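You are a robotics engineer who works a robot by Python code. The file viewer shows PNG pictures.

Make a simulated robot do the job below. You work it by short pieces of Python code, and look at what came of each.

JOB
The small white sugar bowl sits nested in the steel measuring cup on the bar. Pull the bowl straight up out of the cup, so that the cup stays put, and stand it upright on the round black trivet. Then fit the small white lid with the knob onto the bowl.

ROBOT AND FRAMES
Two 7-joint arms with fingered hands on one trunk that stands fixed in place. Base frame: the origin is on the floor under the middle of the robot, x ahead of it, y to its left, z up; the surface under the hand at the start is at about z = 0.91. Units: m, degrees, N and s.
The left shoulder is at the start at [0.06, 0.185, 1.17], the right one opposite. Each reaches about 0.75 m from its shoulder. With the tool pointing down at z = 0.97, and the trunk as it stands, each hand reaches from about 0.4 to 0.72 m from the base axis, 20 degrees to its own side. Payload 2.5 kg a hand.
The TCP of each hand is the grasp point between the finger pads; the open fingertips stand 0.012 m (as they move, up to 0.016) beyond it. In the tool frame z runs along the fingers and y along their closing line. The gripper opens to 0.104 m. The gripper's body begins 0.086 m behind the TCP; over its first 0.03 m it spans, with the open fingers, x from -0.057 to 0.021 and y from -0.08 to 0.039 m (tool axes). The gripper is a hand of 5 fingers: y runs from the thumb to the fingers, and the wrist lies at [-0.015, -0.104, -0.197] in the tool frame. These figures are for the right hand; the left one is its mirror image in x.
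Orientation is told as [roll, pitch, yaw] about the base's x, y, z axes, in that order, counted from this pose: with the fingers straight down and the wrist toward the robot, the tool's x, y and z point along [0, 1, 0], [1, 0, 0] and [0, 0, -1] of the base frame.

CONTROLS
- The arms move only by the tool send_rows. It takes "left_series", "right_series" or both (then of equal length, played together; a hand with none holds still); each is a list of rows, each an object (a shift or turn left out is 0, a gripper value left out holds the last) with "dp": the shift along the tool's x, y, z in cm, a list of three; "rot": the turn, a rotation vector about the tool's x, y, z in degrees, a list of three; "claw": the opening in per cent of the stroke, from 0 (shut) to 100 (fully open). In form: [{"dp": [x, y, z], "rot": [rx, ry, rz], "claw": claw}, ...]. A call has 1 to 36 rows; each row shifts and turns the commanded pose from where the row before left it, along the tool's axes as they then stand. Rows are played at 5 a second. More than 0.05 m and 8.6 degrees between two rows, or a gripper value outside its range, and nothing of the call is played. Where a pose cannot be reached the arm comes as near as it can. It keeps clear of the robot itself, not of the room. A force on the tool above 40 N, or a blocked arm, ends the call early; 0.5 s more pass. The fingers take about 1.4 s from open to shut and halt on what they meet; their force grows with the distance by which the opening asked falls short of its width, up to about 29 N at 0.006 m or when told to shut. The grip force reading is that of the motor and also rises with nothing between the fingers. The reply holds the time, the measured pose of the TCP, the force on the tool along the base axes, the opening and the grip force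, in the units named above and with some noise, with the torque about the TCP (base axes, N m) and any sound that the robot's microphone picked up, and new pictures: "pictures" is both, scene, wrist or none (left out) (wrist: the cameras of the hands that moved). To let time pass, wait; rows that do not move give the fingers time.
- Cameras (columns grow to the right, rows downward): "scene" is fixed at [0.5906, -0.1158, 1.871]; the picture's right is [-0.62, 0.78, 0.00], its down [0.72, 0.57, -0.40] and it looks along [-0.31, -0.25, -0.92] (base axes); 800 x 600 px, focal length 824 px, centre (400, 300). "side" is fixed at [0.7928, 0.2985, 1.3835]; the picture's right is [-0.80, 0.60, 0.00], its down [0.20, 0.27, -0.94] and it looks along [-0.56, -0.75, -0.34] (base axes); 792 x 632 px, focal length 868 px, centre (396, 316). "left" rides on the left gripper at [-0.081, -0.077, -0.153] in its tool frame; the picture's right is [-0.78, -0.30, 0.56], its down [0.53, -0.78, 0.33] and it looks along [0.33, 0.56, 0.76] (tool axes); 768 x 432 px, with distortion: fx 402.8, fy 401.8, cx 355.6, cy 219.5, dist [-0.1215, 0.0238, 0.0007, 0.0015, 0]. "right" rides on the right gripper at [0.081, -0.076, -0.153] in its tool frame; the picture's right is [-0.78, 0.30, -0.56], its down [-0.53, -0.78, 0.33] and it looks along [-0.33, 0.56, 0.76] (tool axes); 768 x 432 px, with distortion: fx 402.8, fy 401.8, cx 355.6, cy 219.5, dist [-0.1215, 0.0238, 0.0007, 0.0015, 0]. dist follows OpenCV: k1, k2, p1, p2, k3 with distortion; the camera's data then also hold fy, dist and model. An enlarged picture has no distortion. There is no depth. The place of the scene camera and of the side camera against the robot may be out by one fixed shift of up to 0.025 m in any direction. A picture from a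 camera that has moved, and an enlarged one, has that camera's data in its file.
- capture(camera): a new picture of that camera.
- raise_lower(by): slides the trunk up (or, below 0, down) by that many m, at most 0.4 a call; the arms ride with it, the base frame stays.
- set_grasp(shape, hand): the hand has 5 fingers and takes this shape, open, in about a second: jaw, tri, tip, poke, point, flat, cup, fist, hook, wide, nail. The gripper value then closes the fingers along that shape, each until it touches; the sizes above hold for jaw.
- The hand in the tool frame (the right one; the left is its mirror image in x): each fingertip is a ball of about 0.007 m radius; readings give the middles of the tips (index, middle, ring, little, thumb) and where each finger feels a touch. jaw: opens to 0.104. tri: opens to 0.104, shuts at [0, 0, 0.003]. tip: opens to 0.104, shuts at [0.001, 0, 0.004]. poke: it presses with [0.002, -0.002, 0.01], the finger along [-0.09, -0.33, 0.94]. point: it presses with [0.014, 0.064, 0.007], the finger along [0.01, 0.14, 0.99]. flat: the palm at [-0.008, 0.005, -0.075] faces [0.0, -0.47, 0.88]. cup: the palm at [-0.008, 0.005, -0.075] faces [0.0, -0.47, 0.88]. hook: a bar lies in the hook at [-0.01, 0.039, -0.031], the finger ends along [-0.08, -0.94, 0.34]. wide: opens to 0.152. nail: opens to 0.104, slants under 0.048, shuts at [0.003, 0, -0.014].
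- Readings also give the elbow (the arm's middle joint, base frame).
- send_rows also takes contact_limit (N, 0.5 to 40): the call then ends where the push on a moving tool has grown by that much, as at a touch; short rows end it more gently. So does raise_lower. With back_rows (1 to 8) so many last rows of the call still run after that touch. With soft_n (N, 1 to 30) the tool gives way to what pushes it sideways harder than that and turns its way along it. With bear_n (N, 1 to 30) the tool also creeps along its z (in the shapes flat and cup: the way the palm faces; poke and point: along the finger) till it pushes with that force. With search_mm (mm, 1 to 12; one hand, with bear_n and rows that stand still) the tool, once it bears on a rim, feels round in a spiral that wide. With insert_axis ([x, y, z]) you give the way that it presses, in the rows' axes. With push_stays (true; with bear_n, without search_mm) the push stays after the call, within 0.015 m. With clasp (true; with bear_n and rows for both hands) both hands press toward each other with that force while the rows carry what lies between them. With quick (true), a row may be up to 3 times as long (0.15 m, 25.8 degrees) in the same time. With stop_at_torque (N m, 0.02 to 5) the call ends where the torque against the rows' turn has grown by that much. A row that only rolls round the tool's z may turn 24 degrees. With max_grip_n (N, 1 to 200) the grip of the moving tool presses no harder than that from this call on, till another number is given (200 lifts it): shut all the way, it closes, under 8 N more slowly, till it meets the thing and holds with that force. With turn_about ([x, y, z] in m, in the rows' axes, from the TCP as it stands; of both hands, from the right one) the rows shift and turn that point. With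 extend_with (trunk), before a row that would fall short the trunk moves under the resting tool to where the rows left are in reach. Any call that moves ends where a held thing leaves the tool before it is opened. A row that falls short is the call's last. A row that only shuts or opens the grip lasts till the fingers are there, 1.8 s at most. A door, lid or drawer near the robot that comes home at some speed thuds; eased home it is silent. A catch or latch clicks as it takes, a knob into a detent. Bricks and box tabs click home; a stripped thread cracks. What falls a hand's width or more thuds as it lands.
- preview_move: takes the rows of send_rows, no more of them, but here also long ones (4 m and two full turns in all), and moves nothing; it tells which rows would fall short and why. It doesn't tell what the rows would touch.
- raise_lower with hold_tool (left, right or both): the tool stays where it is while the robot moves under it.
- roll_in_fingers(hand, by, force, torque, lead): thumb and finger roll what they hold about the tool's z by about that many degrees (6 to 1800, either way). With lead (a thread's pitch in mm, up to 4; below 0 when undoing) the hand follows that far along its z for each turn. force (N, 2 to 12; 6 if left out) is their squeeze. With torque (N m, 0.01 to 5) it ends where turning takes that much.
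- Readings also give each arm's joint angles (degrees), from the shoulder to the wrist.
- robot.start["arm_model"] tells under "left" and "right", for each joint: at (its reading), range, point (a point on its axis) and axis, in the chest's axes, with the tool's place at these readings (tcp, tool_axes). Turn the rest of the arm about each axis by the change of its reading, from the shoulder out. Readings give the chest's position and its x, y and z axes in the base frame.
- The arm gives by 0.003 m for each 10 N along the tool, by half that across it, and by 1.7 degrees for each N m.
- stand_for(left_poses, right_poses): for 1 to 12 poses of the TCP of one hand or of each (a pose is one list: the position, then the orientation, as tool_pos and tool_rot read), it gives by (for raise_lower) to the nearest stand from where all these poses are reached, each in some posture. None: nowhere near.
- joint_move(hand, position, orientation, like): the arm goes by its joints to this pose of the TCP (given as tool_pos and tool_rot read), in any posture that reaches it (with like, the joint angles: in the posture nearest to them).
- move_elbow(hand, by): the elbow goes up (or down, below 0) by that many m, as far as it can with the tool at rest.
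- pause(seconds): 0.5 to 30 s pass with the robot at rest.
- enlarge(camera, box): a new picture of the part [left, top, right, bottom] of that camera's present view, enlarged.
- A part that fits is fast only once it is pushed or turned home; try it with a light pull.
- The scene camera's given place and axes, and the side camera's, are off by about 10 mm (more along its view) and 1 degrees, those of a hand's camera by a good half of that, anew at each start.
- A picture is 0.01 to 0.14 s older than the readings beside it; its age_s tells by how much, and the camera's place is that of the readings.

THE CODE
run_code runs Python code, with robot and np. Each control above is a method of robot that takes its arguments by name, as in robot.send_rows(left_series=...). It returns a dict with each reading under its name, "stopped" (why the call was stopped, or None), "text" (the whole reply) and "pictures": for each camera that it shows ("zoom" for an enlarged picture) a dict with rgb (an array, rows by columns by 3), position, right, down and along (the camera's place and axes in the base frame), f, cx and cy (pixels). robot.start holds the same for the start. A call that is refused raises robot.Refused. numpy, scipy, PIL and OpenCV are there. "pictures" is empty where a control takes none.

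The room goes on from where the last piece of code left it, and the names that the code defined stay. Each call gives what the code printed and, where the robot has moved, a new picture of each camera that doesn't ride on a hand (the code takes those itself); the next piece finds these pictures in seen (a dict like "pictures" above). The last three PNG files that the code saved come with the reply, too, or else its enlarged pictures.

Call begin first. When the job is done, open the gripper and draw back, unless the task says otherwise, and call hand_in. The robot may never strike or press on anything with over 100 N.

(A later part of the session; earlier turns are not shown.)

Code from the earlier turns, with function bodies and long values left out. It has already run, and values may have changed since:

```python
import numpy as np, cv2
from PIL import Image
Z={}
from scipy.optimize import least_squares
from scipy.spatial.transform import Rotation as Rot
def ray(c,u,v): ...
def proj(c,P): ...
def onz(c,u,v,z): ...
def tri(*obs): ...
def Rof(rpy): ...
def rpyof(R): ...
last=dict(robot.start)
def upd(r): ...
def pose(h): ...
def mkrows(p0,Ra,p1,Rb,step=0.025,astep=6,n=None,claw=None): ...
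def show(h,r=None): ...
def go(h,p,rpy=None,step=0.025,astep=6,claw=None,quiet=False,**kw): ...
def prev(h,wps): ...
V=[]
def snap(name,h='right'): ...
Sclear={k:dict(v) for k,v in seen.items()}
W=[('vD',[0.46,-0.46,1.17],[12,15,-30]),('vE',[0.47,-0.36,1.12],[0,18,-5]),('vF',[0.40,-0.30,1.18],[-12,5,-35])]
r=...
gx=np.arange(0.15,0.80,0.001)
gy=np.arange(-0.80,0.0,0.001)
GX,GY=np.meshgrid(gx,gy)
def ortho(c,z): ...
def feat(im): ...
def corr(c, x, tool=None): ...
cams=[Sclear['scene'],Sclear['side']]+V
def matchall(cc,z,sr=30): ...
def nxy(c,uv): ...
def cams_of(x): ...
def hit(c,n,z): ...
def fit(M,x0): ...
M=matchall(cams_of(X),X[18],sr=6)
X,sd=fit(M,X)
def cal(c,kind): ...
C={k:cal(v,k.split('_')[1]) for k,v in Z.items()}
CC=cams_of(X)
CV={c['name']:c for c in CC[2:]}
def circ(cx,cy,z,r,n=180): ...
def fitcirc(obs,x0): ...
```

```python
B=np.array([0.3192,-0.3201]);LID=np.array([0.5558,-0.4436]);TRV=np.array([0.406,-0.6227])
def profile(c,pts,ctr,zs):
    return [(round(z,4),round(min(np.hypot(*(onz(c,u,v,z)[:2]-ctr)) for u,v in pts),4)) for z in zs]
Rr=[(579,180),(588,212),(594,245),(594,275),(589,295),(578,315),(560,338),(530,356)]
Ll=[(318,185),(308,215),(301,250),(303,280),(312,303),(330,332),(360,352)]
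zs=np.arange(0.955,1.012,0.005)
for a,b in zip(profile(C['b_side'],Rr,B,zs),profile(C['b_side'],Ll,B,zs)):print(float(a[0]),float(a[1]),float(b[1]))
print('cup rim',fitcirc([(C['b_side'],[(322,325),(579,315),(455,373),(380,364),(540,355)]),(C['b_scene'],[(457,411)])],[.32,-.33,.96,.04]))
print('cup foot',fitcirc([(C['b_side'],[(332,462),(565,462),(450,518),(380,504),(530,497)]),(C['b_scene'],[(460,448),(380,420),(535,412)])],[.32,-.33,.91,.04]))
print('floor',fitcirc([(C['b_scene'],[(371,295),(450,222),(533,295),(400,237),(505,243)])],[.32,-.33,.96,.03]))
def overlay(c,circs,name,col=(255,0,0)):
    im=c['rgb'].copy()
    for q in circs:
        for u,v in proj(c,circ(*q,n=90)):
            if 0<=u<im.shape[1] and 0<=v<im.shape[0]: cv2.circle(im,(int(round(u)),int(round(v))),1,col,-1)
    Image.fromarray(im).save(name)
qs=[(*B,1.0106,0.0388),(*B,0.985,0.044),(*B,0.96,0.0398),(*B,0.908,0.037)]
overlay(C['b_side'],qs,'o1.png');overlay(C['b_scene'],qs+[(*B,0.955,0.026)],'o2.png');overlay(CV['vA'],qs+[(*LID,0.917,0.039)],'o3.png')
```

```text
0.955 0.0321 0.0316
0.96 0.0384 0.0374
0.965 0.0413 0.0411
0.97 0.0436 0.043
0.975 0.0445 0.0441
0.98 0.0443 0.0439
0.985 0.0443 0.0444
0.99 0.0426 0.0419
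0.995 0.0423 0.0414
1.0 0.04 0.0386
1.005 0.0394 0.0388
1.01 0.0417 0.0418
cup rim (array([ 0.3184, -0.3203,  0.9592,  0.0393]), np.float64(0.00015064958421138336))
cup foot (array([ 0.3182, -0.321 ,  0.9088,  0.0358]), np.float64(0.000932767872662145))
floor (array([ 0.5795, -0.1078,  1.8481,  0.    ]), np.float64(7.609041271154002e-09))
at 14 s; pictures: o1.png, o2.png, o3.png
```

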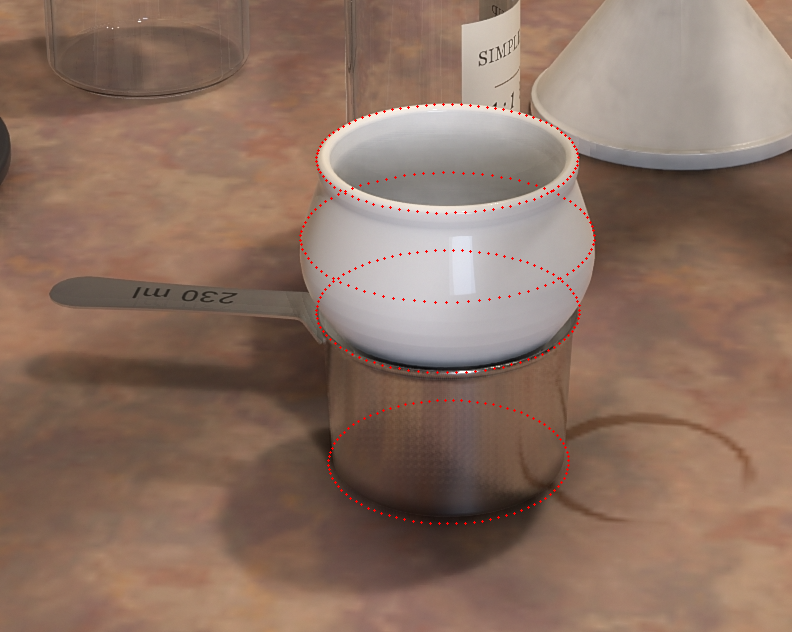

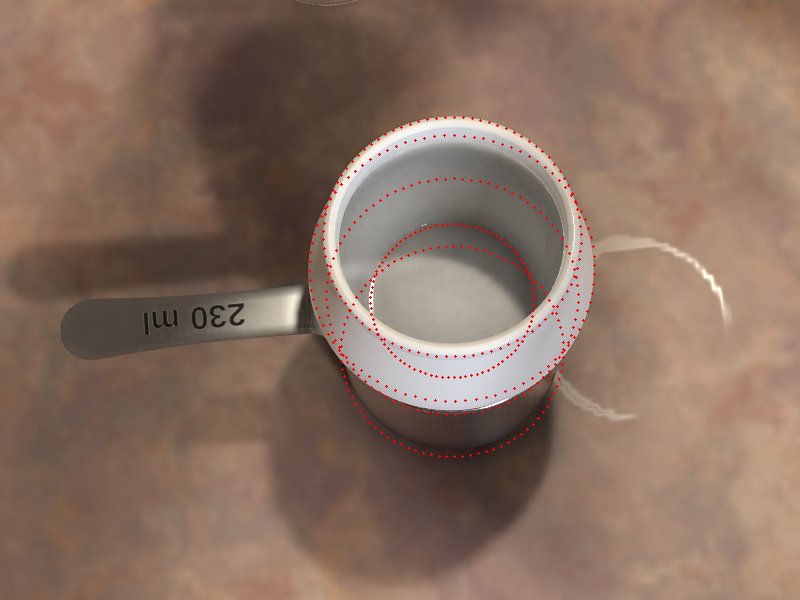

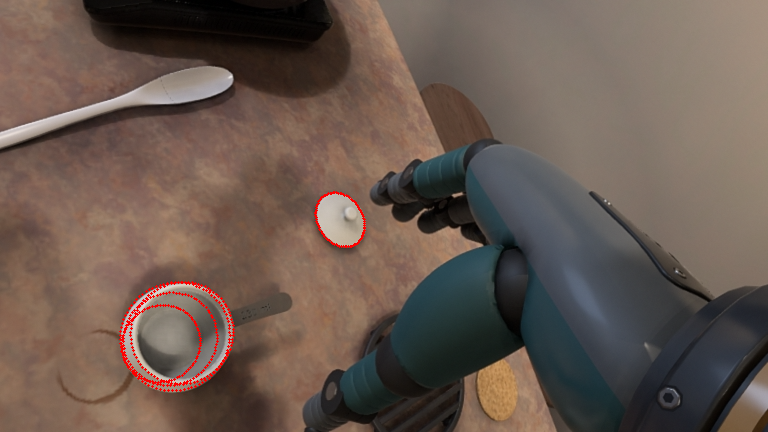

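```python
print('handle root',tri((C['b_scene'],303,287),(C['b_side'],305,292)),tri((C['b_scene'],300,333),(C['b_side'],298,318)))
go('right',[B[0],B[1],1.12],[0,0,-30])
r=upd(robot.set_grasp(shape='tri',hand='right'));print(r['right_fingertips'],r['right_grip_width'])
r=upd(robot.send_rows(right_series=[{'claw':85},{},{}]));print(r['right_fingertips'],r['right_grip_width'])
def zoom(cam,P,half,name=None):
    base=CC[0] if cam=='scene' else CC[1]
    u,v=proj(base,P)[0];W_,H_=(800,600) if cam=='scene' else (792,632);hh=half*H_/W_
    u=np.clip(u,half,W_-half);v=np.clip(v,hh,H_-hh)
    c=cal(robot.enlarge(camera=cam,box=[int(u-half),int(v-hh),int(u+half),int(v+hh)])['pictures']['zoom'],cam)
    if name: Image.fromarray(c['rgb']).save(name)
    return c
p,R=pose('right')
c=zoom('side',p+[0,0,0.03],130)
dz=p[2]-0.981
overlay(c,[(p[0],p[1],z+dz,r) for z,r in[(1.0106,.0388),(0.995,.042),(0.978,.0445),(0.96,.038)]],'o1.png')
```

```text
handle root (array([ 0.3461, -0.3583,  0.9584]), [0.0007, 0.0007]) (array([ 0.3569, -0.3488,  0.9567]), [0.002, 0.002])
right pos [0.3206, -0.3192, 1.1183] rot [0.0, 0.2, -30.1] F [-0.1, 0.3, 0.1] T [0.0, 0.03, 0.0] w 0.1034 gf 0.1 elb [0.0678, -0.4521, 1.2117] stopped None
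[[0.0083, 0.0583, 0.0029], [-0.0089, 0.0587, 0.0034], [-0.0255, -0.0078, -0.052], [-0.0356, -0.0096, -0.0561], [-0.0001, -0.0589, 0.0018]] 0.102
[[0.0092, 0.0511, 0.0046], [-0.0092, 0.0515, 0.0038], [-0.0248, -0.0067, -0.0562], [-0.0355, -0.0077, -0.0618], [0.0001, -0.0509, 0.0037]] 0.0908
at 18 s; pictures: scene, side, o1.png
```

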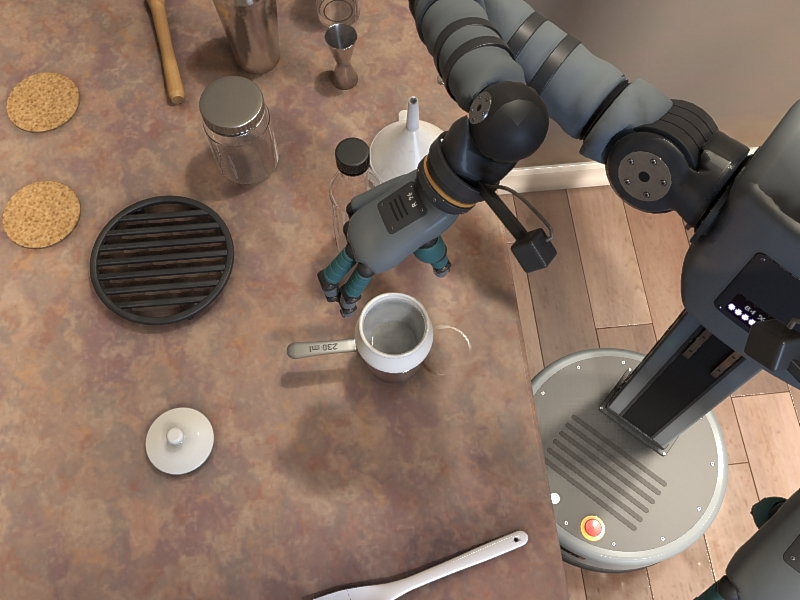

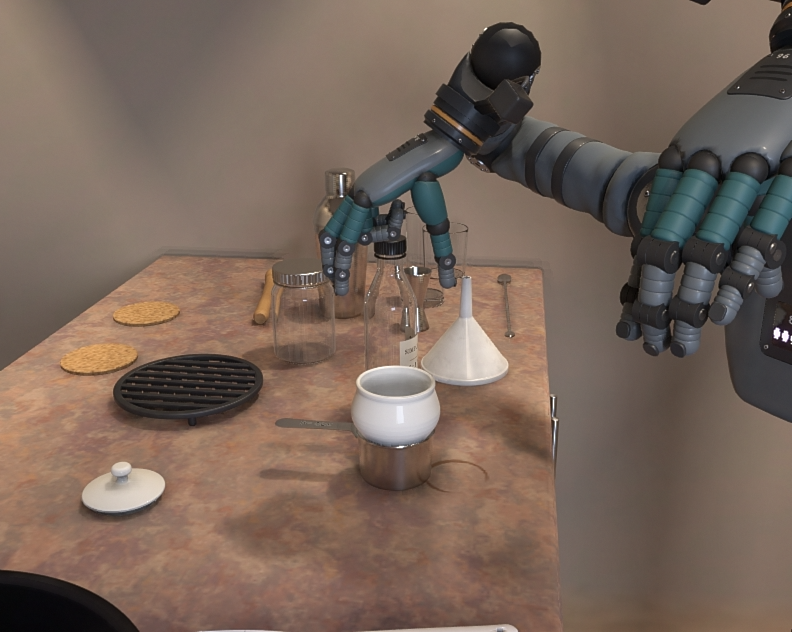

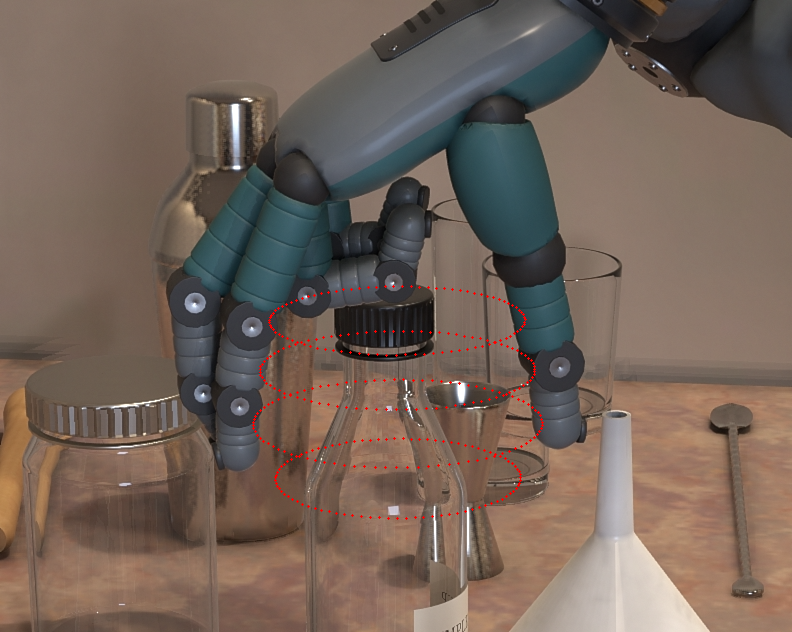

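```python
r=upd(robot.set_grasp(shape='jaw',hand='right'))
r=upd(robot.send_rows(right_series=[{'claw':85},{},{}]));print(r['right_fingertips'],r['right_grip_width'])
go('right',[B[0],B[1],1.06],[0,-4,-35])
p,R=pose('right')
c=zoom('side',p+[0,0,0.0],130)
dz=p[2]-0.982
overlay(c,[(p[0],p[1],z+dz,r) for z,r in[(1.0106,.0388),(0.995,.042),(0.978,.0445),(0.96,.038)]],'o1.png')
c2=cal(robot.capture(camera='right')['pictures']['right'],'right')
overlay(c2,[(p[0],p[1],z+dz,r) for z,r in[(1.0106,.0388),(0.978,.0445)]]+[(*B,1.0106,0.0388)],'o2.png')
print(last['right_fingertips'],last['right_joint angles'])
```

```text
[[0.0059, 0.0504, 0.0046], [-0.0109, 0.0513, 0.0043], [-0.0273, 0.0514, -0.0003], [-0.0425, 0.052, -0.0161], [0.0003, -0.0526, 0.0027]] 0.088
right pos [0.3199, -0.3205, 1.0764] rot [0.2, -2.9, -33.3] F [-0.5, 0.1, 0.4] T [-0.03, -0.02, 0.02] w 0.0879 gf 0.1 elb [0.0886, -0.4525, 1.1408] stopped None
[[0.0059, 0.0504, 0.0046], [-0.0109, 0.0513, 0.0043], [-0.0273, 0.0514, -0.0003], [-0.0425, 0.052, -0.0161], [0.0003, -0.0526, 0.0027]] [16.9, 80.8, 19.6, 144.1, 71.7, -113.2, 73.8]
at 21 s; pictures: scene, side, o1.png, o2.png
```

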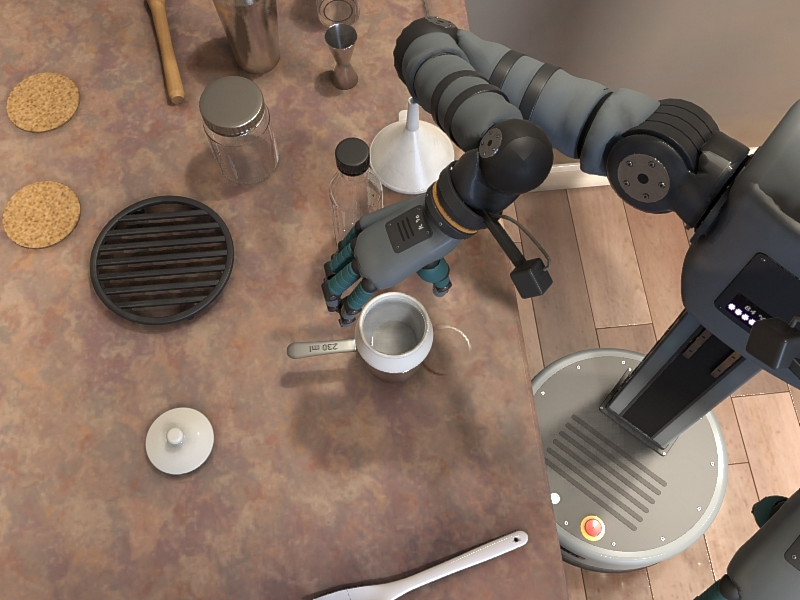

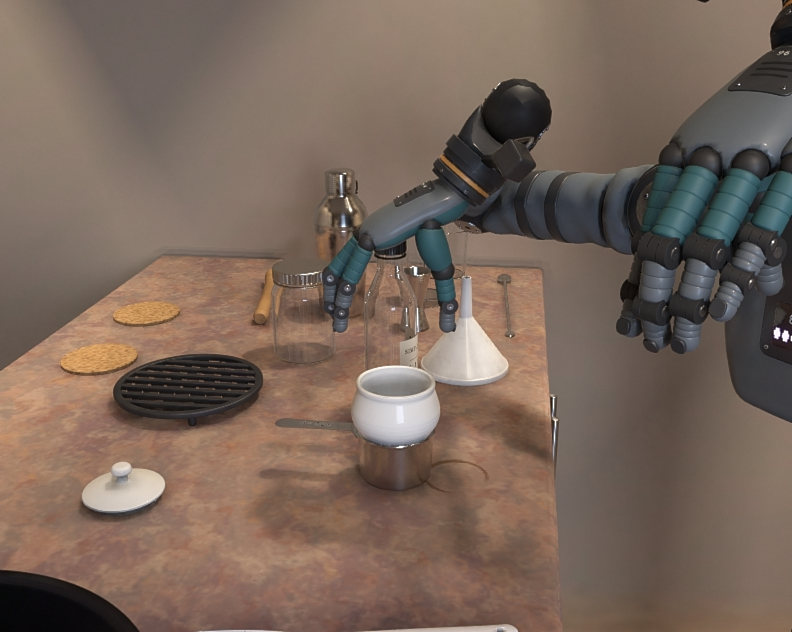

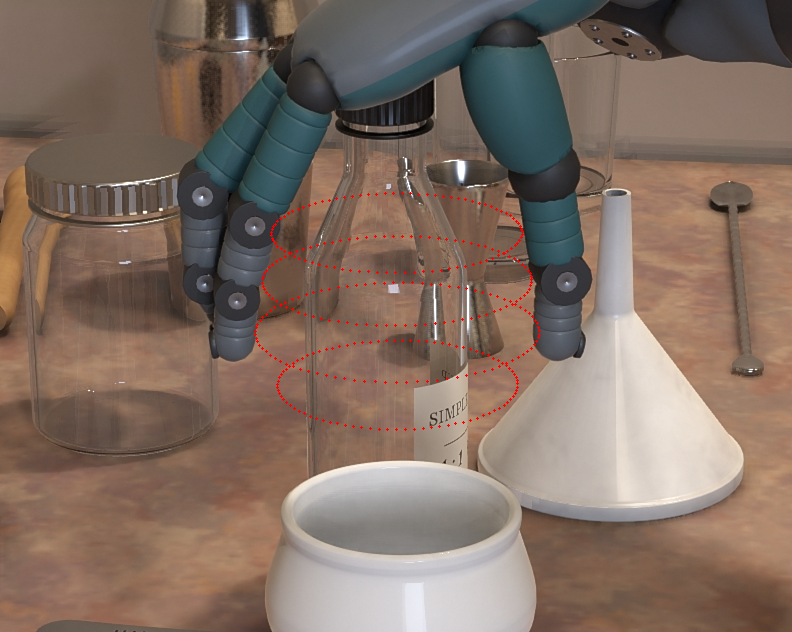

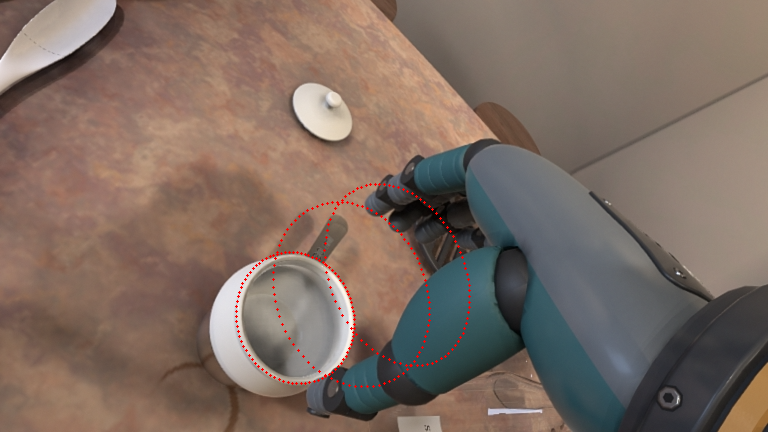

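```python
go('right',[B[0]+0.01,B[1],1.13],[0,0,-25],claw=100)
go('right',[B[0],B[1],1.13],[0,0,5])
print(last['right_joint angles'])
r=upd(robot.raise_lower(by=0.11,hold_tool='right'));show('right');print(last['right_joint angles'],last['chest position'],last['trunk travel left (down, up)'])
prev('right',[([B[0],B[1],z],[0,-3,5]) for z in (1.1,1.07,1.04,1.01,0.98,1.02,1.06)]+[([0.42,-0.40,1.06],[0,-3,-5]),([0.44,-0.52,1.06],[0,-3,-25]),([TRV[0],TRV[1],1.06],[0,-3,-40]),([TRV[0],TRV[1],0.95],[0,-3,-40])]);
```

```text
right pos [0.329, -0.3188, 1.1296] rot [-0.3, 0.2, -25.3] F [0.3, -0.3, 0.3] T [0.0, 0.0, -0.01] w 0.098 gf 0.1 elb [0.0613, -0.4496, 1.2216] stopped None
right pos [0.3195, -0.3211, 1.1306] rot [-0.3, -0.3, 5.1] F [0.6, -0.1, -0.7] T [0.01, 0.03, 0.03] w 0.098 gf 0.0 elb [0.0935, -0.4517, 1.1325] stopped None
[20.8, 77.5, 32.5, 126.8, 92.1, -108.1, 27.9]
right pos [0.319, -0.3211, 1.1295] rot [-0.1, -0.2, 5.0] F [0.5, -1.0, 0.0] T [0.02, 0.0, 0.01] w 0.098 gf 0.1 elb [0.0765, -0.4014, 1.1153] stopped None
[0.8, 50.6, 41.4, 138.2, 69.9, -110.1, 15.3] [0.0035, -0.0019, 1.2796] [-0.835, 0.015]
every row is in reach
right fingertips at the last pose, as now bent (base frame): [[0.455, -0.655, 0.951], [0.445, -0.668, 0.95], [0.434, -0.681, 0.954], [0.422, -0.691, 0.972], [0.362, -0.584, 0.945]]
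at 26 s; pictures: scene, side
```

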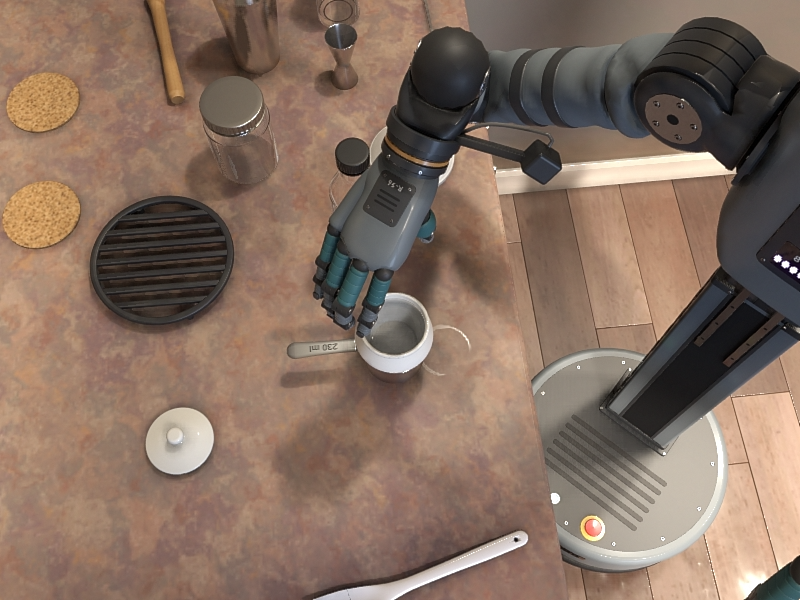

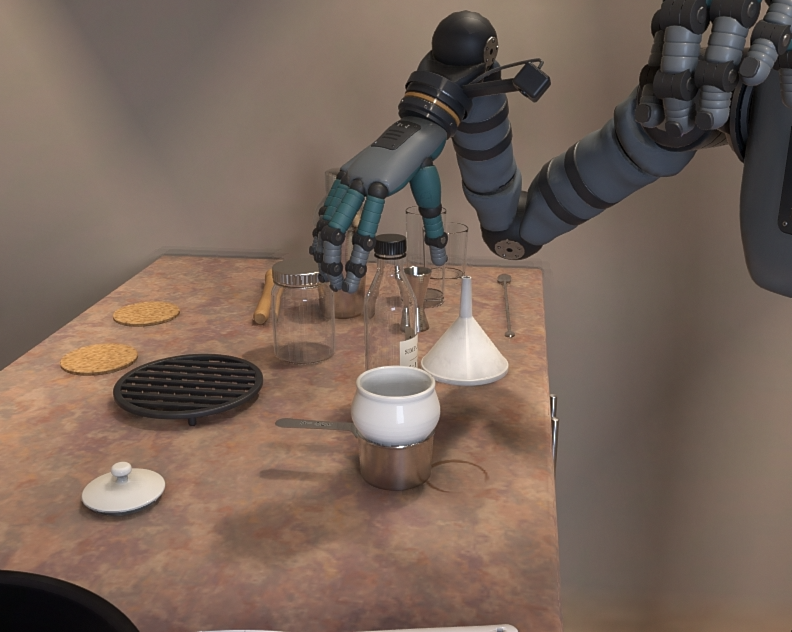

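```python
print(last['right_fingertips'])
r=upd(robot.move_elbow(hand='right',by=0.25));show('right');print(r['text'])
```

```text
[[0.0061, 0.0579, 0.0028], [-0.0112, 0.059, 0.0044], [-0.0267, 0.0595, 0.0006], [-0.0435, 0.0574, -0.0182], [-0.0001, -0.0587, 0.002]]
right pos [0.3195, -0.3214, 1.1295] rot [-0.2, -0.1, 5.2] F [-0.4, 1.3, 0.2] T [0.02, 0.0, 0.0] w 0.098 gf 0.0 elb [-0.0096, -0.4461, 1.2457] stopped None
clock: 27.8
left_tool_pos: [0.3793, 0.0496, 1.32]
left_tool_rot: [0.1, 0.1, 0.0]
left_contact_force: [0.1, -0.2, 0.3]
left_ft_torque: [-0.01, -0.01, -0.02]
left_grip_width: 0.1034
left_grip_force: 0.0
left_shape: jaw
left_fingertips: [[-0.0052, 0.0578, 0.0031], [0.011, 0.0594, 0.0039], [0.0283, 0.0602, 0.0], [0.0427, 0.0569, -0.0192], [-0.0008, -0.0592, 0.0022]]
left_joint angles: [132.7, 31.3, -83.2, 107.9, 97.7, -97.8, 77.4]
left_elbow: [0.2356, 0.3096, 1.4449]
right_tool_pos: [0.3195, -0.3214, 1.1295]
right_tool_rot: [-0.2, -0.1, 5.2]
right_contact_force: [-0.4, 1.3, 0.2]
right_ft_torque: [0.02, 0.0, 0.0]
right_grip_width: 0.098
right_grip_force: 0.0
right_shape: jaw
right_fingertips: [[0.0061, 0.0579, 0.0028], [-0.0112, 0.059, 0.0044], [-0.0267, 0.0595, 0.0006], [-0.0435, 0.0574, -0.0182], [-0.0001, -0.0587, 0.002]]
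right_joint angles: [-65.5, 69.9, 84.8, 138.2, 82.6, -74.0, 24.2]
right_elbow: [-0.0096, -0.4461, 1.2457]
right hand out of reach, approached as far as the arm can: row 1
trunk travel left (down, up): [-0.835, 0.015]
chest position: [0.0031, -0.001, 1.2795]
chest axes: [[1.0, 0.0, -0.0022], [0.0, 1.0, 0.0013], [0.0022, -0.0013, 1.0]]
at 28 s; pictures: scene, side
```

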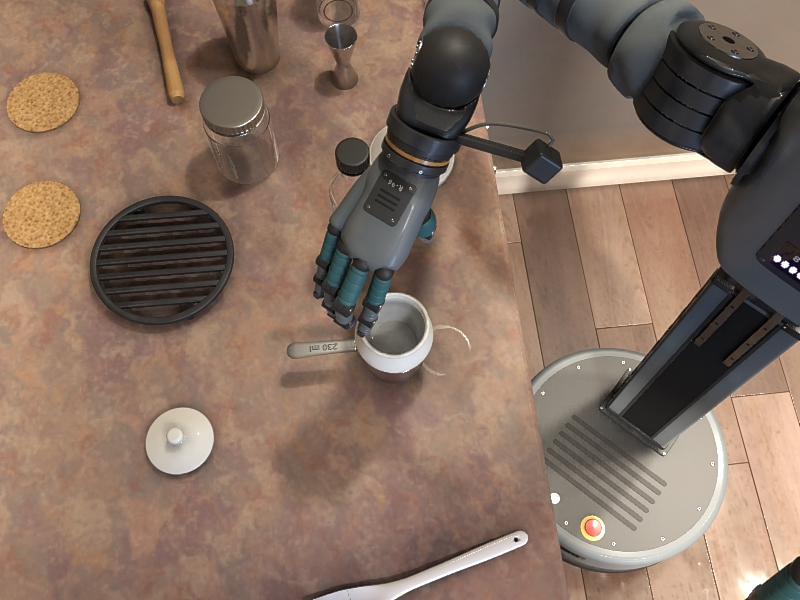

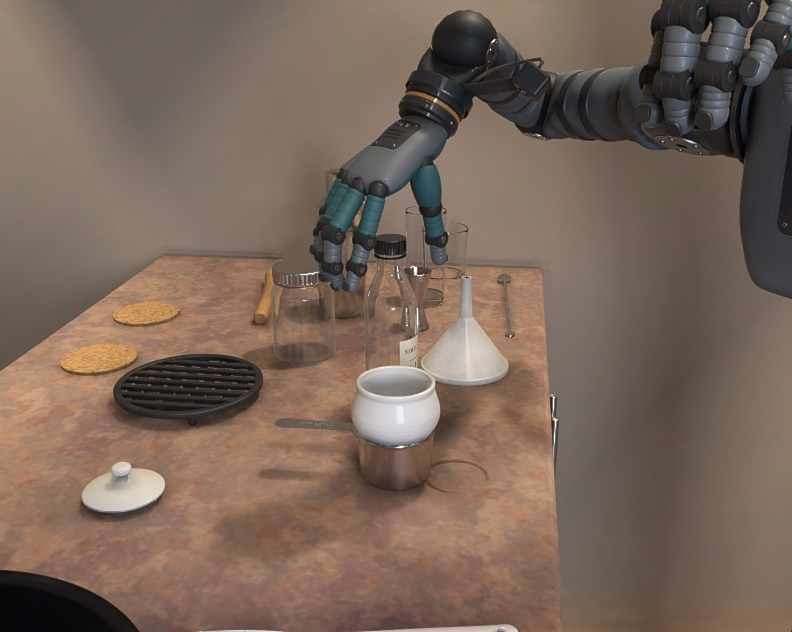

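```python
def armpts():
    p,R=pose('right');w=p+R@np.array([-0.015,-0.104,-0.197]);e=np.array(last['right_elbow']);return w,e
BOT=np.array([0.2276,-0.4517,1.113]);FUN=np.array([0.084,-0.483,1.032])
def clear():
    w,e=armpts();out=[]
    for T in (BOT,FUN):
        pts=w+(e-w)*np.linspace(0,1,30)[:,None]
        d=pts-T;d[:,2]=np.maximum(d[:,2],0);out.append(round(float(np.linalg.norm(d,axis=1).min()),3))
    return out
for z in (1.10,1.07,1.04):
    go('right',[B[0],B[1],z],[0,-3,5],step=0.015);print(last['right_joint angles'],clear())
    if min(clear())<0.10:break
c=zoom('side',[B[0],B[1],1.02],130,'o1.png')
c2=cal(robot.capture(camera='right')['pictures']['right'],'right')
overlay(c2,[(*B,1.0106,0.0388),(*B,0.978,0.0445)],'o2.png')
```

```text
right pos [0.3199, -0.3181, 1.1019] rot [0.2, -3.2, 4.6] F [-0.2, -0.4, -0.2] T [0.01, 0.04, 0.01] w 0.098 gf 0.1 elb [-0.0227, -0.4341, 1.2242] stopped None
[-59.0, 63.8, 71.1, 141.0, 73.7, -68.6, 23.0] [0.2, 0.224]
right pos [0.3168, -0.3209, 1.0679] rot [0.1, -3.1, 5.3] F [-0.6, -0.8, -0.1] T [-0.03, 0.01, -0.03] w 0.098 gf 0.1 elb [-0.0358, -0.4296, 1.2057] stopped None
[-56.2, 60.2, 61.3, 140.7, 67.5, -65.2, 20.2] [0.176, 0.21]
right pos [0.3208, -0.3215, 1.0408] rot [0.0, -2.9, 4.8] F [0.4, 0.1, 0.3] T [-0.03, 0.05, -0.01] w 0.098 gf 0.0 elb [-0.0331, -0.4226, 1.1789] stopped None
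[-49.2, 57.0, 49.9, 139.4, 60.9, -64.8, 18.7] [0.156, 0.188]
at 31 s; pictures: scene, side, o1.png, o2.png
```

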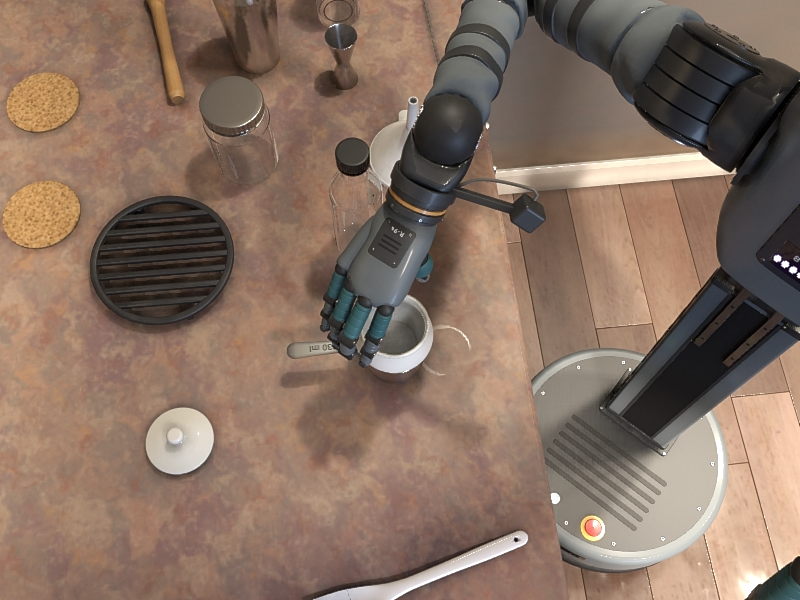

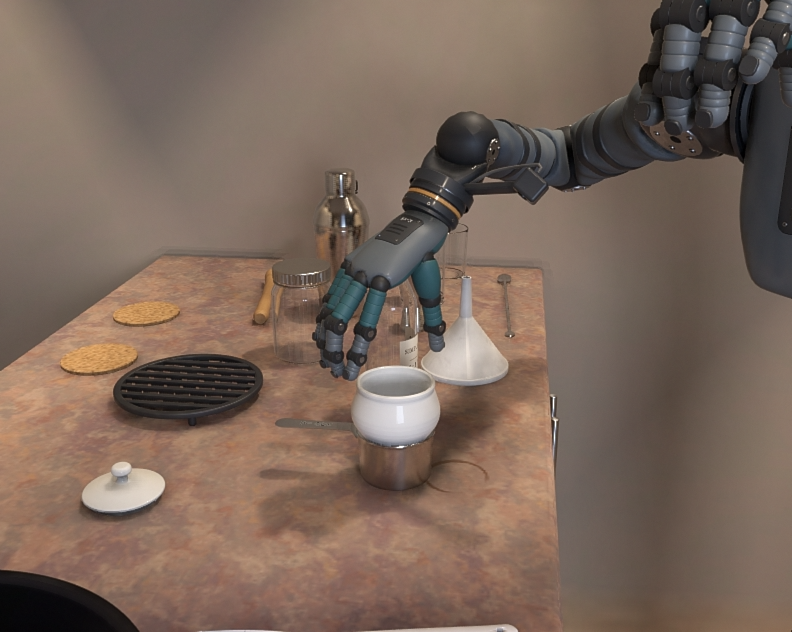

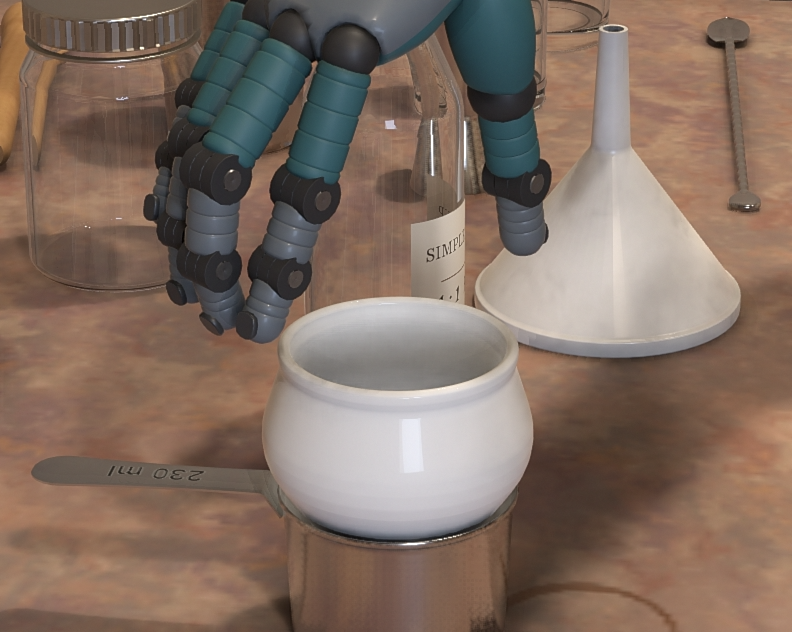

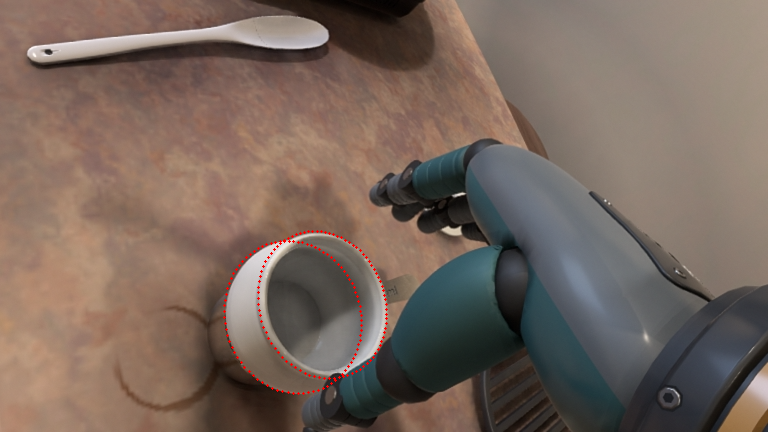

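```python
G=B+np.array([0.0007,0.003])
for z in (1.02,1.0,0.982):
    r=go('right',[G[0],G[1],z],[0,-3,5],step=0.007,contact_limit=3);print(last['right_joint angles'],clear())
    if min(clear())<0.09 or r['stopped']:break
print(r['text'])
c=zoom('side',[B[0],B[1],0.99],130,'o1.png')
c=zoom('scene',[B[0],B[1],1.03],130,'o3.png')
c2=cal(robot.capture(camera='right')['pictures']['right'],'right')
overlay(c2,[(*B,1.0106,0.0388),(*B,0.978,0.0445)],'o2.png')
```

```text
right pos [0.3192, -0.316, 1.0202] rot [0.0, -2.9, 4.8] F [-0.6, 0.3, 0.1] T [0.04, 0.0, -0.02] w 0.098 gf 0.1 elb [-0.0367, -0.4166, 1.1781] stopped None
[-49.7, 56.0, 44.8, 139.2, 55.9, -61.5, 19.4] [0.148, 0.186]
right pos [0.3216, -0.317, 0.9987] rot [0.1, -2.9, 5.3] F [0.5, 0.4, -0.5] T [0.0, 0.0, 0.01] w 0.098 gf 0.1 elb [-0.0375, -0.416, 1.1758] stopped None
[-49.5, 55.5, 39.9, 136.8, 52.8, -57.5, 18.3] [0.133, 0.179]
right pos [0.3195, -0.3167, 0.9829] rot [-0.3, -3.1, 5.2] F [0.7, 1.0, 0.5] T [0.01, -0.04, 0.02] w 0.0985 gf 0.1 elb [-0.0426, -0.4142, 1.1702] stopped None
[-49.5, 54.1, 36.1, 135.7, 49.2, -54.7, 17.8] [0.128, 0.173]
clock: 34.1
left_tool_pos: [0.3795, 0.0497, 1.3201]
left_tool_rot: [0.1, 0.1, 0.0]
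left_contact_force: [0.0, 0.6, -0.1]
left_ft_torque: [0.0, -0.02, 0.02]
left_grip_width: 0.1034
left_grip_force: 0.0
left_shape: jaw
left_fingertips: [[-0.0052, 0.0578, 0.0031], [0.011, 0.0594, 0.0039], [0.0283, 0.0602, 0.0], [0.0427, 0.0569, -0.0192], [-0.0008, -0.0592, 0.0022]]
left_joint angles: [132.7, 31.3, -83.2, 107.9, 97.6, -97.8, 77.4]
left_elbow: [0.2369, 0.3073, 1.4435]
right_tool_pos: [0.3195, -0.3167, 0.9829]
right_tool_rot: [-0.3, -3.1, 5.2]
right_contact_force: [0.7, 1.0, 0.5]
right_ft_torque: [0.01, -0.04, 0.02]
right_grip_width: 0.0985
right_grip_force: 0.1
right_shape: jaw
right_fingertips: [[0.0061, 0.0579, 0.0028], [-0.0112, 0.059, 0.0044], [-0.0267, 0.0595, 0.0006], [-0.0435, 0.0574, -0.0182], [-0.0001, -0.0587, 0.002]]
right_touch: [[0.0075, 0.0388, -0.0283], -, -, -, -]
right_joint angles: [-49.5, 54.1, 36.1, 135.7, 49.2, -54.7, 17.8]
right_elbow: [-0.0426, -0.4142, 1.1702]
right joints allow a turn about the tool's z of: [60.0, -220.0]
trunk travel left (down, up): [-0.835, 0.015]
chest position: [0.0029, -0.0011, 1.279]
chest axes: [[1.0, 0.0001, -0.0022], [-0.0001, 1.0, 0.0011], [0.0022, -0.0011, 1.0]]
at 34 s; pictures: scene, side, o1.png, o3.png, o2.png
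```

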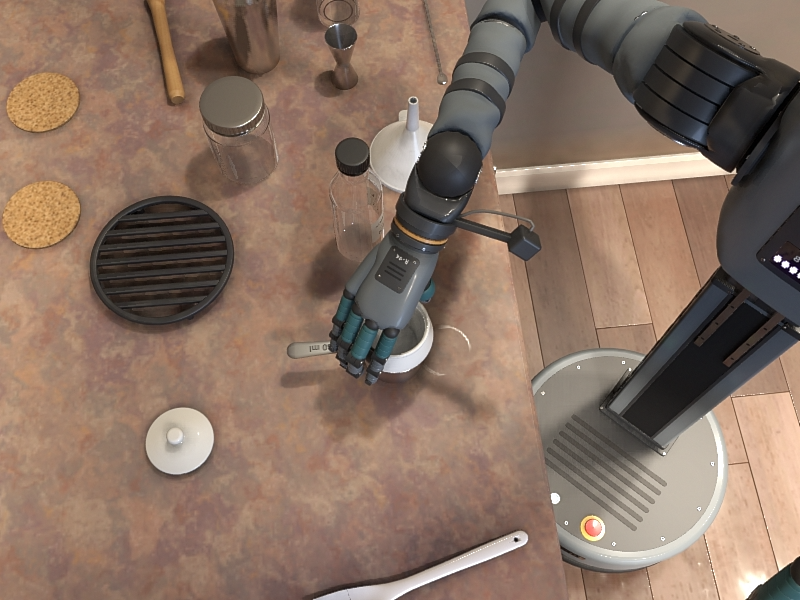

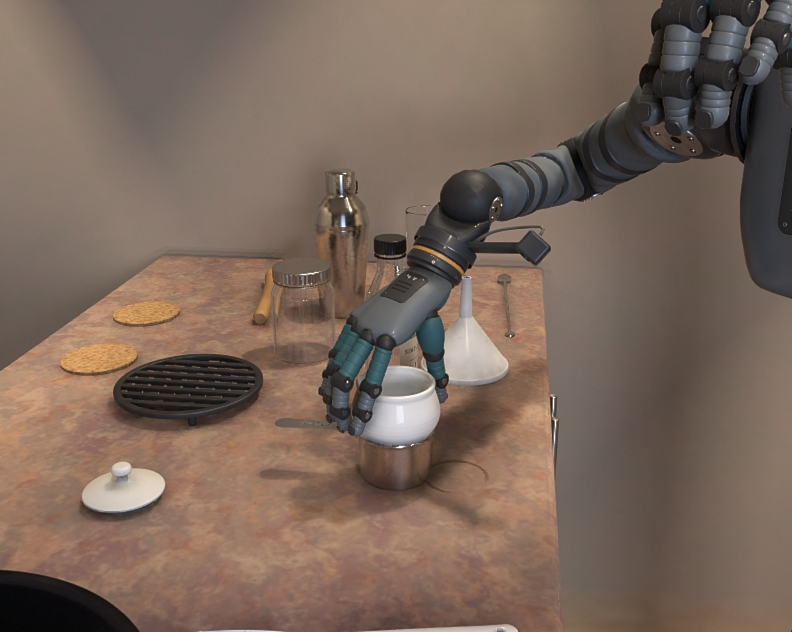

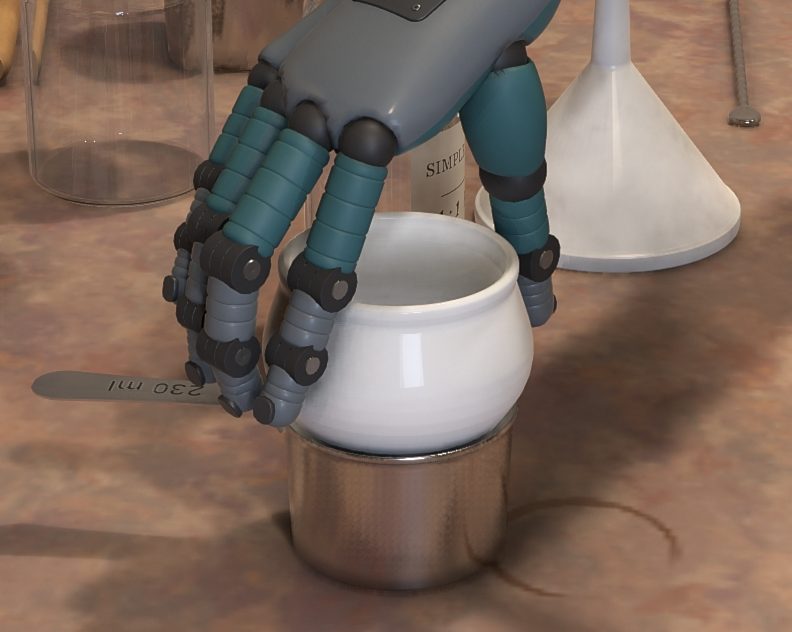

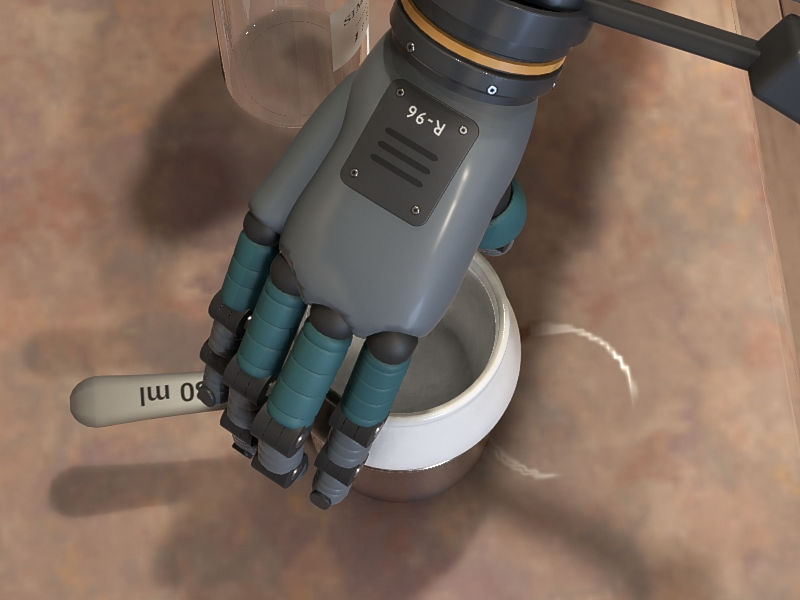

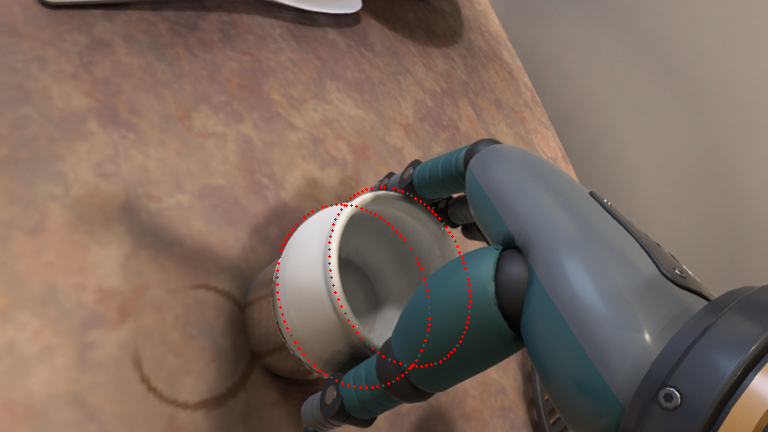

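```python
cref=zoom('side',[B[0],B[1],0.95],110)
r=go('right',[G[0],G[1],0.986],[0,0,5],step=0.002,astep=1,contact_limit=3)
print(r.get('right_touch'))
r=upd(robot.send_rows(right_series=[{'claw':94},{},{'claw':90},{},{}],max_grip_n=6));show('right');print(r.get('right_touch'),r['right_fingertips'])
c=zoom('side',[B[0],B[1],0.99],130,'o1.png')
c2=cal(robot.capture(camera='right')['pictures']['right'],'right')
overlay(c2,[(*B,1.0106,0.0388),(*B,0.978,0.0445)],'o2.png')
```

```text
right pos [0.3211, -0.3183, 0.9875] rot [0.1, -0.2, 4.9] F [0.6, 0.6, -0.3] T [0.03, -0.01, 0.0] w 0.0981 gf 0.0 elb [-0.0304, -0.4203, 1.1759] stopped None
None
right pos [0.3212, -0.3181, 0.9879] rot [0.1, -0.3, 4.9] F [-0.2, -0.6, 2.4] T [0.03, 0.02, -0.02] w 0.0957 gf 0.1 elb [-0.0304, -0.4203, 1.1759] stopped None
[[0.0071, 0.0351, -0.0263], None, None, None, [0.0024, -0.0416, -0.0264]] [[0.0061, 0.0494, 0.0055], [-0.0107, 0.0535, 0.0045], [-0.0269, 0.0544, 0.0001], [-0.0414, 0.0534, -0.0164], [-0.0003, -0.0582, 0.0014]]
at 37 s; pictures: scene, side, o1.png, o2.png
```

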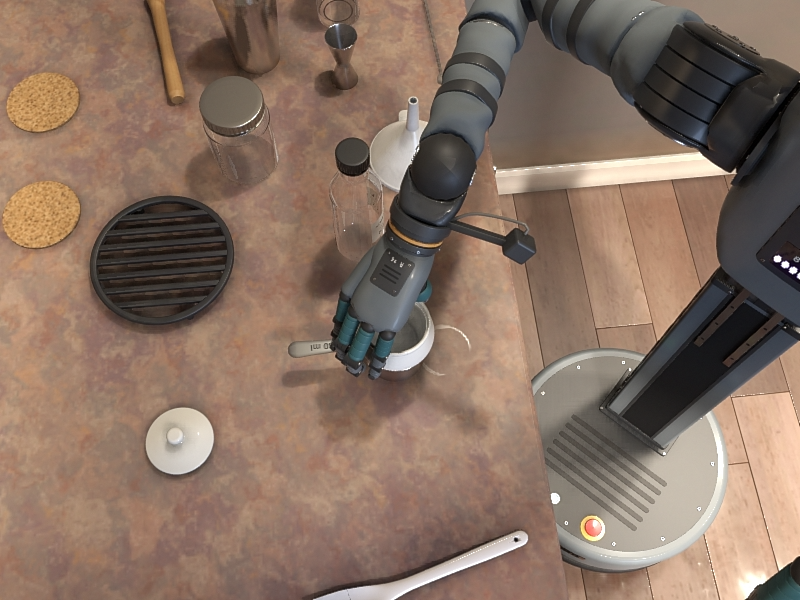

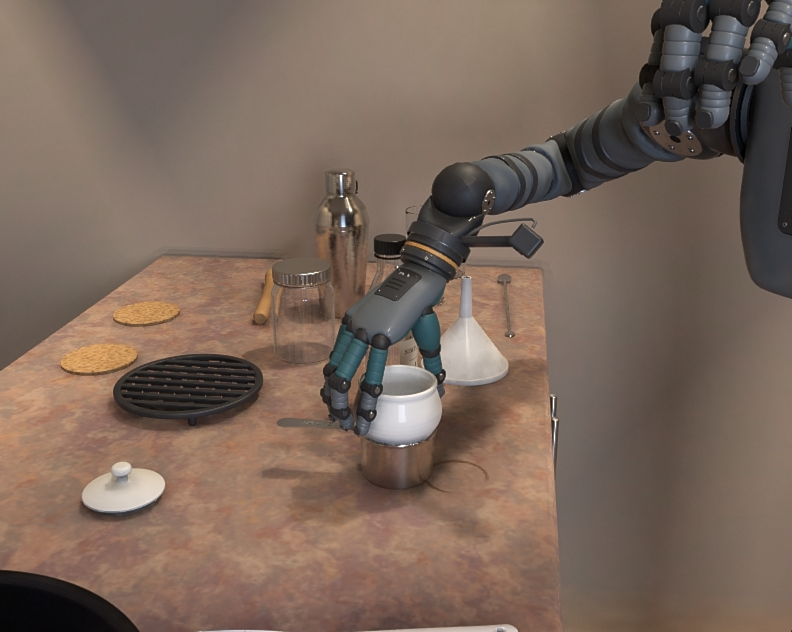

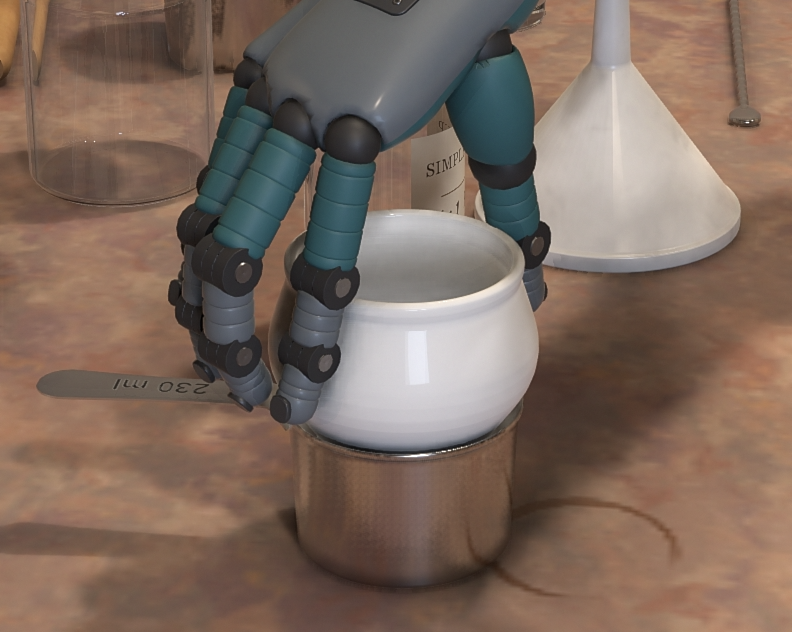

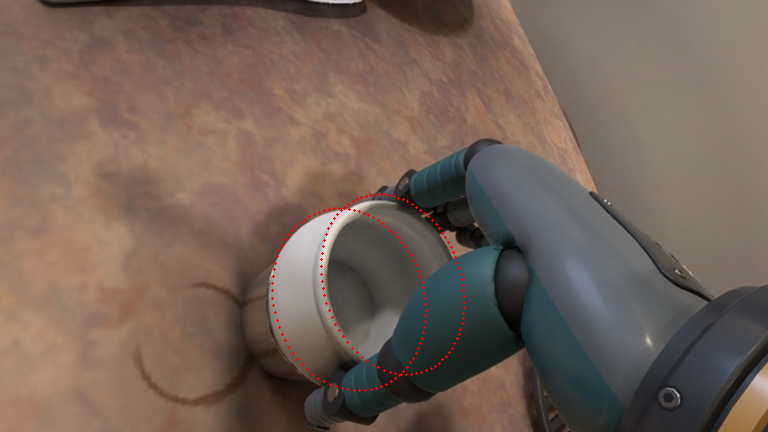

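```python
r=upd(robot.send_rows(right_series=[{'claw':100},{},{}]));print(r.get('right_touch'))
r=go('right',[0.3215,-0.318,0.9855],[0,-7,5],step=0.002,astep=1,contact_limit=3)
print(r.get('right_touch'))
c=zoom('side',[B[0],B[1],0.99],130,'o1.png')
c2=cal(robot.capture(camera='right')['pictures']['right'],'right')
B2=np.array([0.3165,-0.3206])
overlay(c2,[(*B2,1.0106,0.0388),(*B2,0.978,0.0445)],'o2.png')
overlay(c,[(*B2,1.0106,0.0388),(*B2,0.978,0.0445)],'o1.png')
```

```text
None
right pos [0.3195, -0.3187, 0.985] rot [-0.2, -6.7, 5.0] F [-0.1, -0.1, -0.3] T [0.01, -0.01, 0.01] w 0.1013 gf 0.1 elb [-0.0568, -0.3992, 1.1612] stopped None
None
at 40 s; pictures: scene, side, o2.png, o1.png
```

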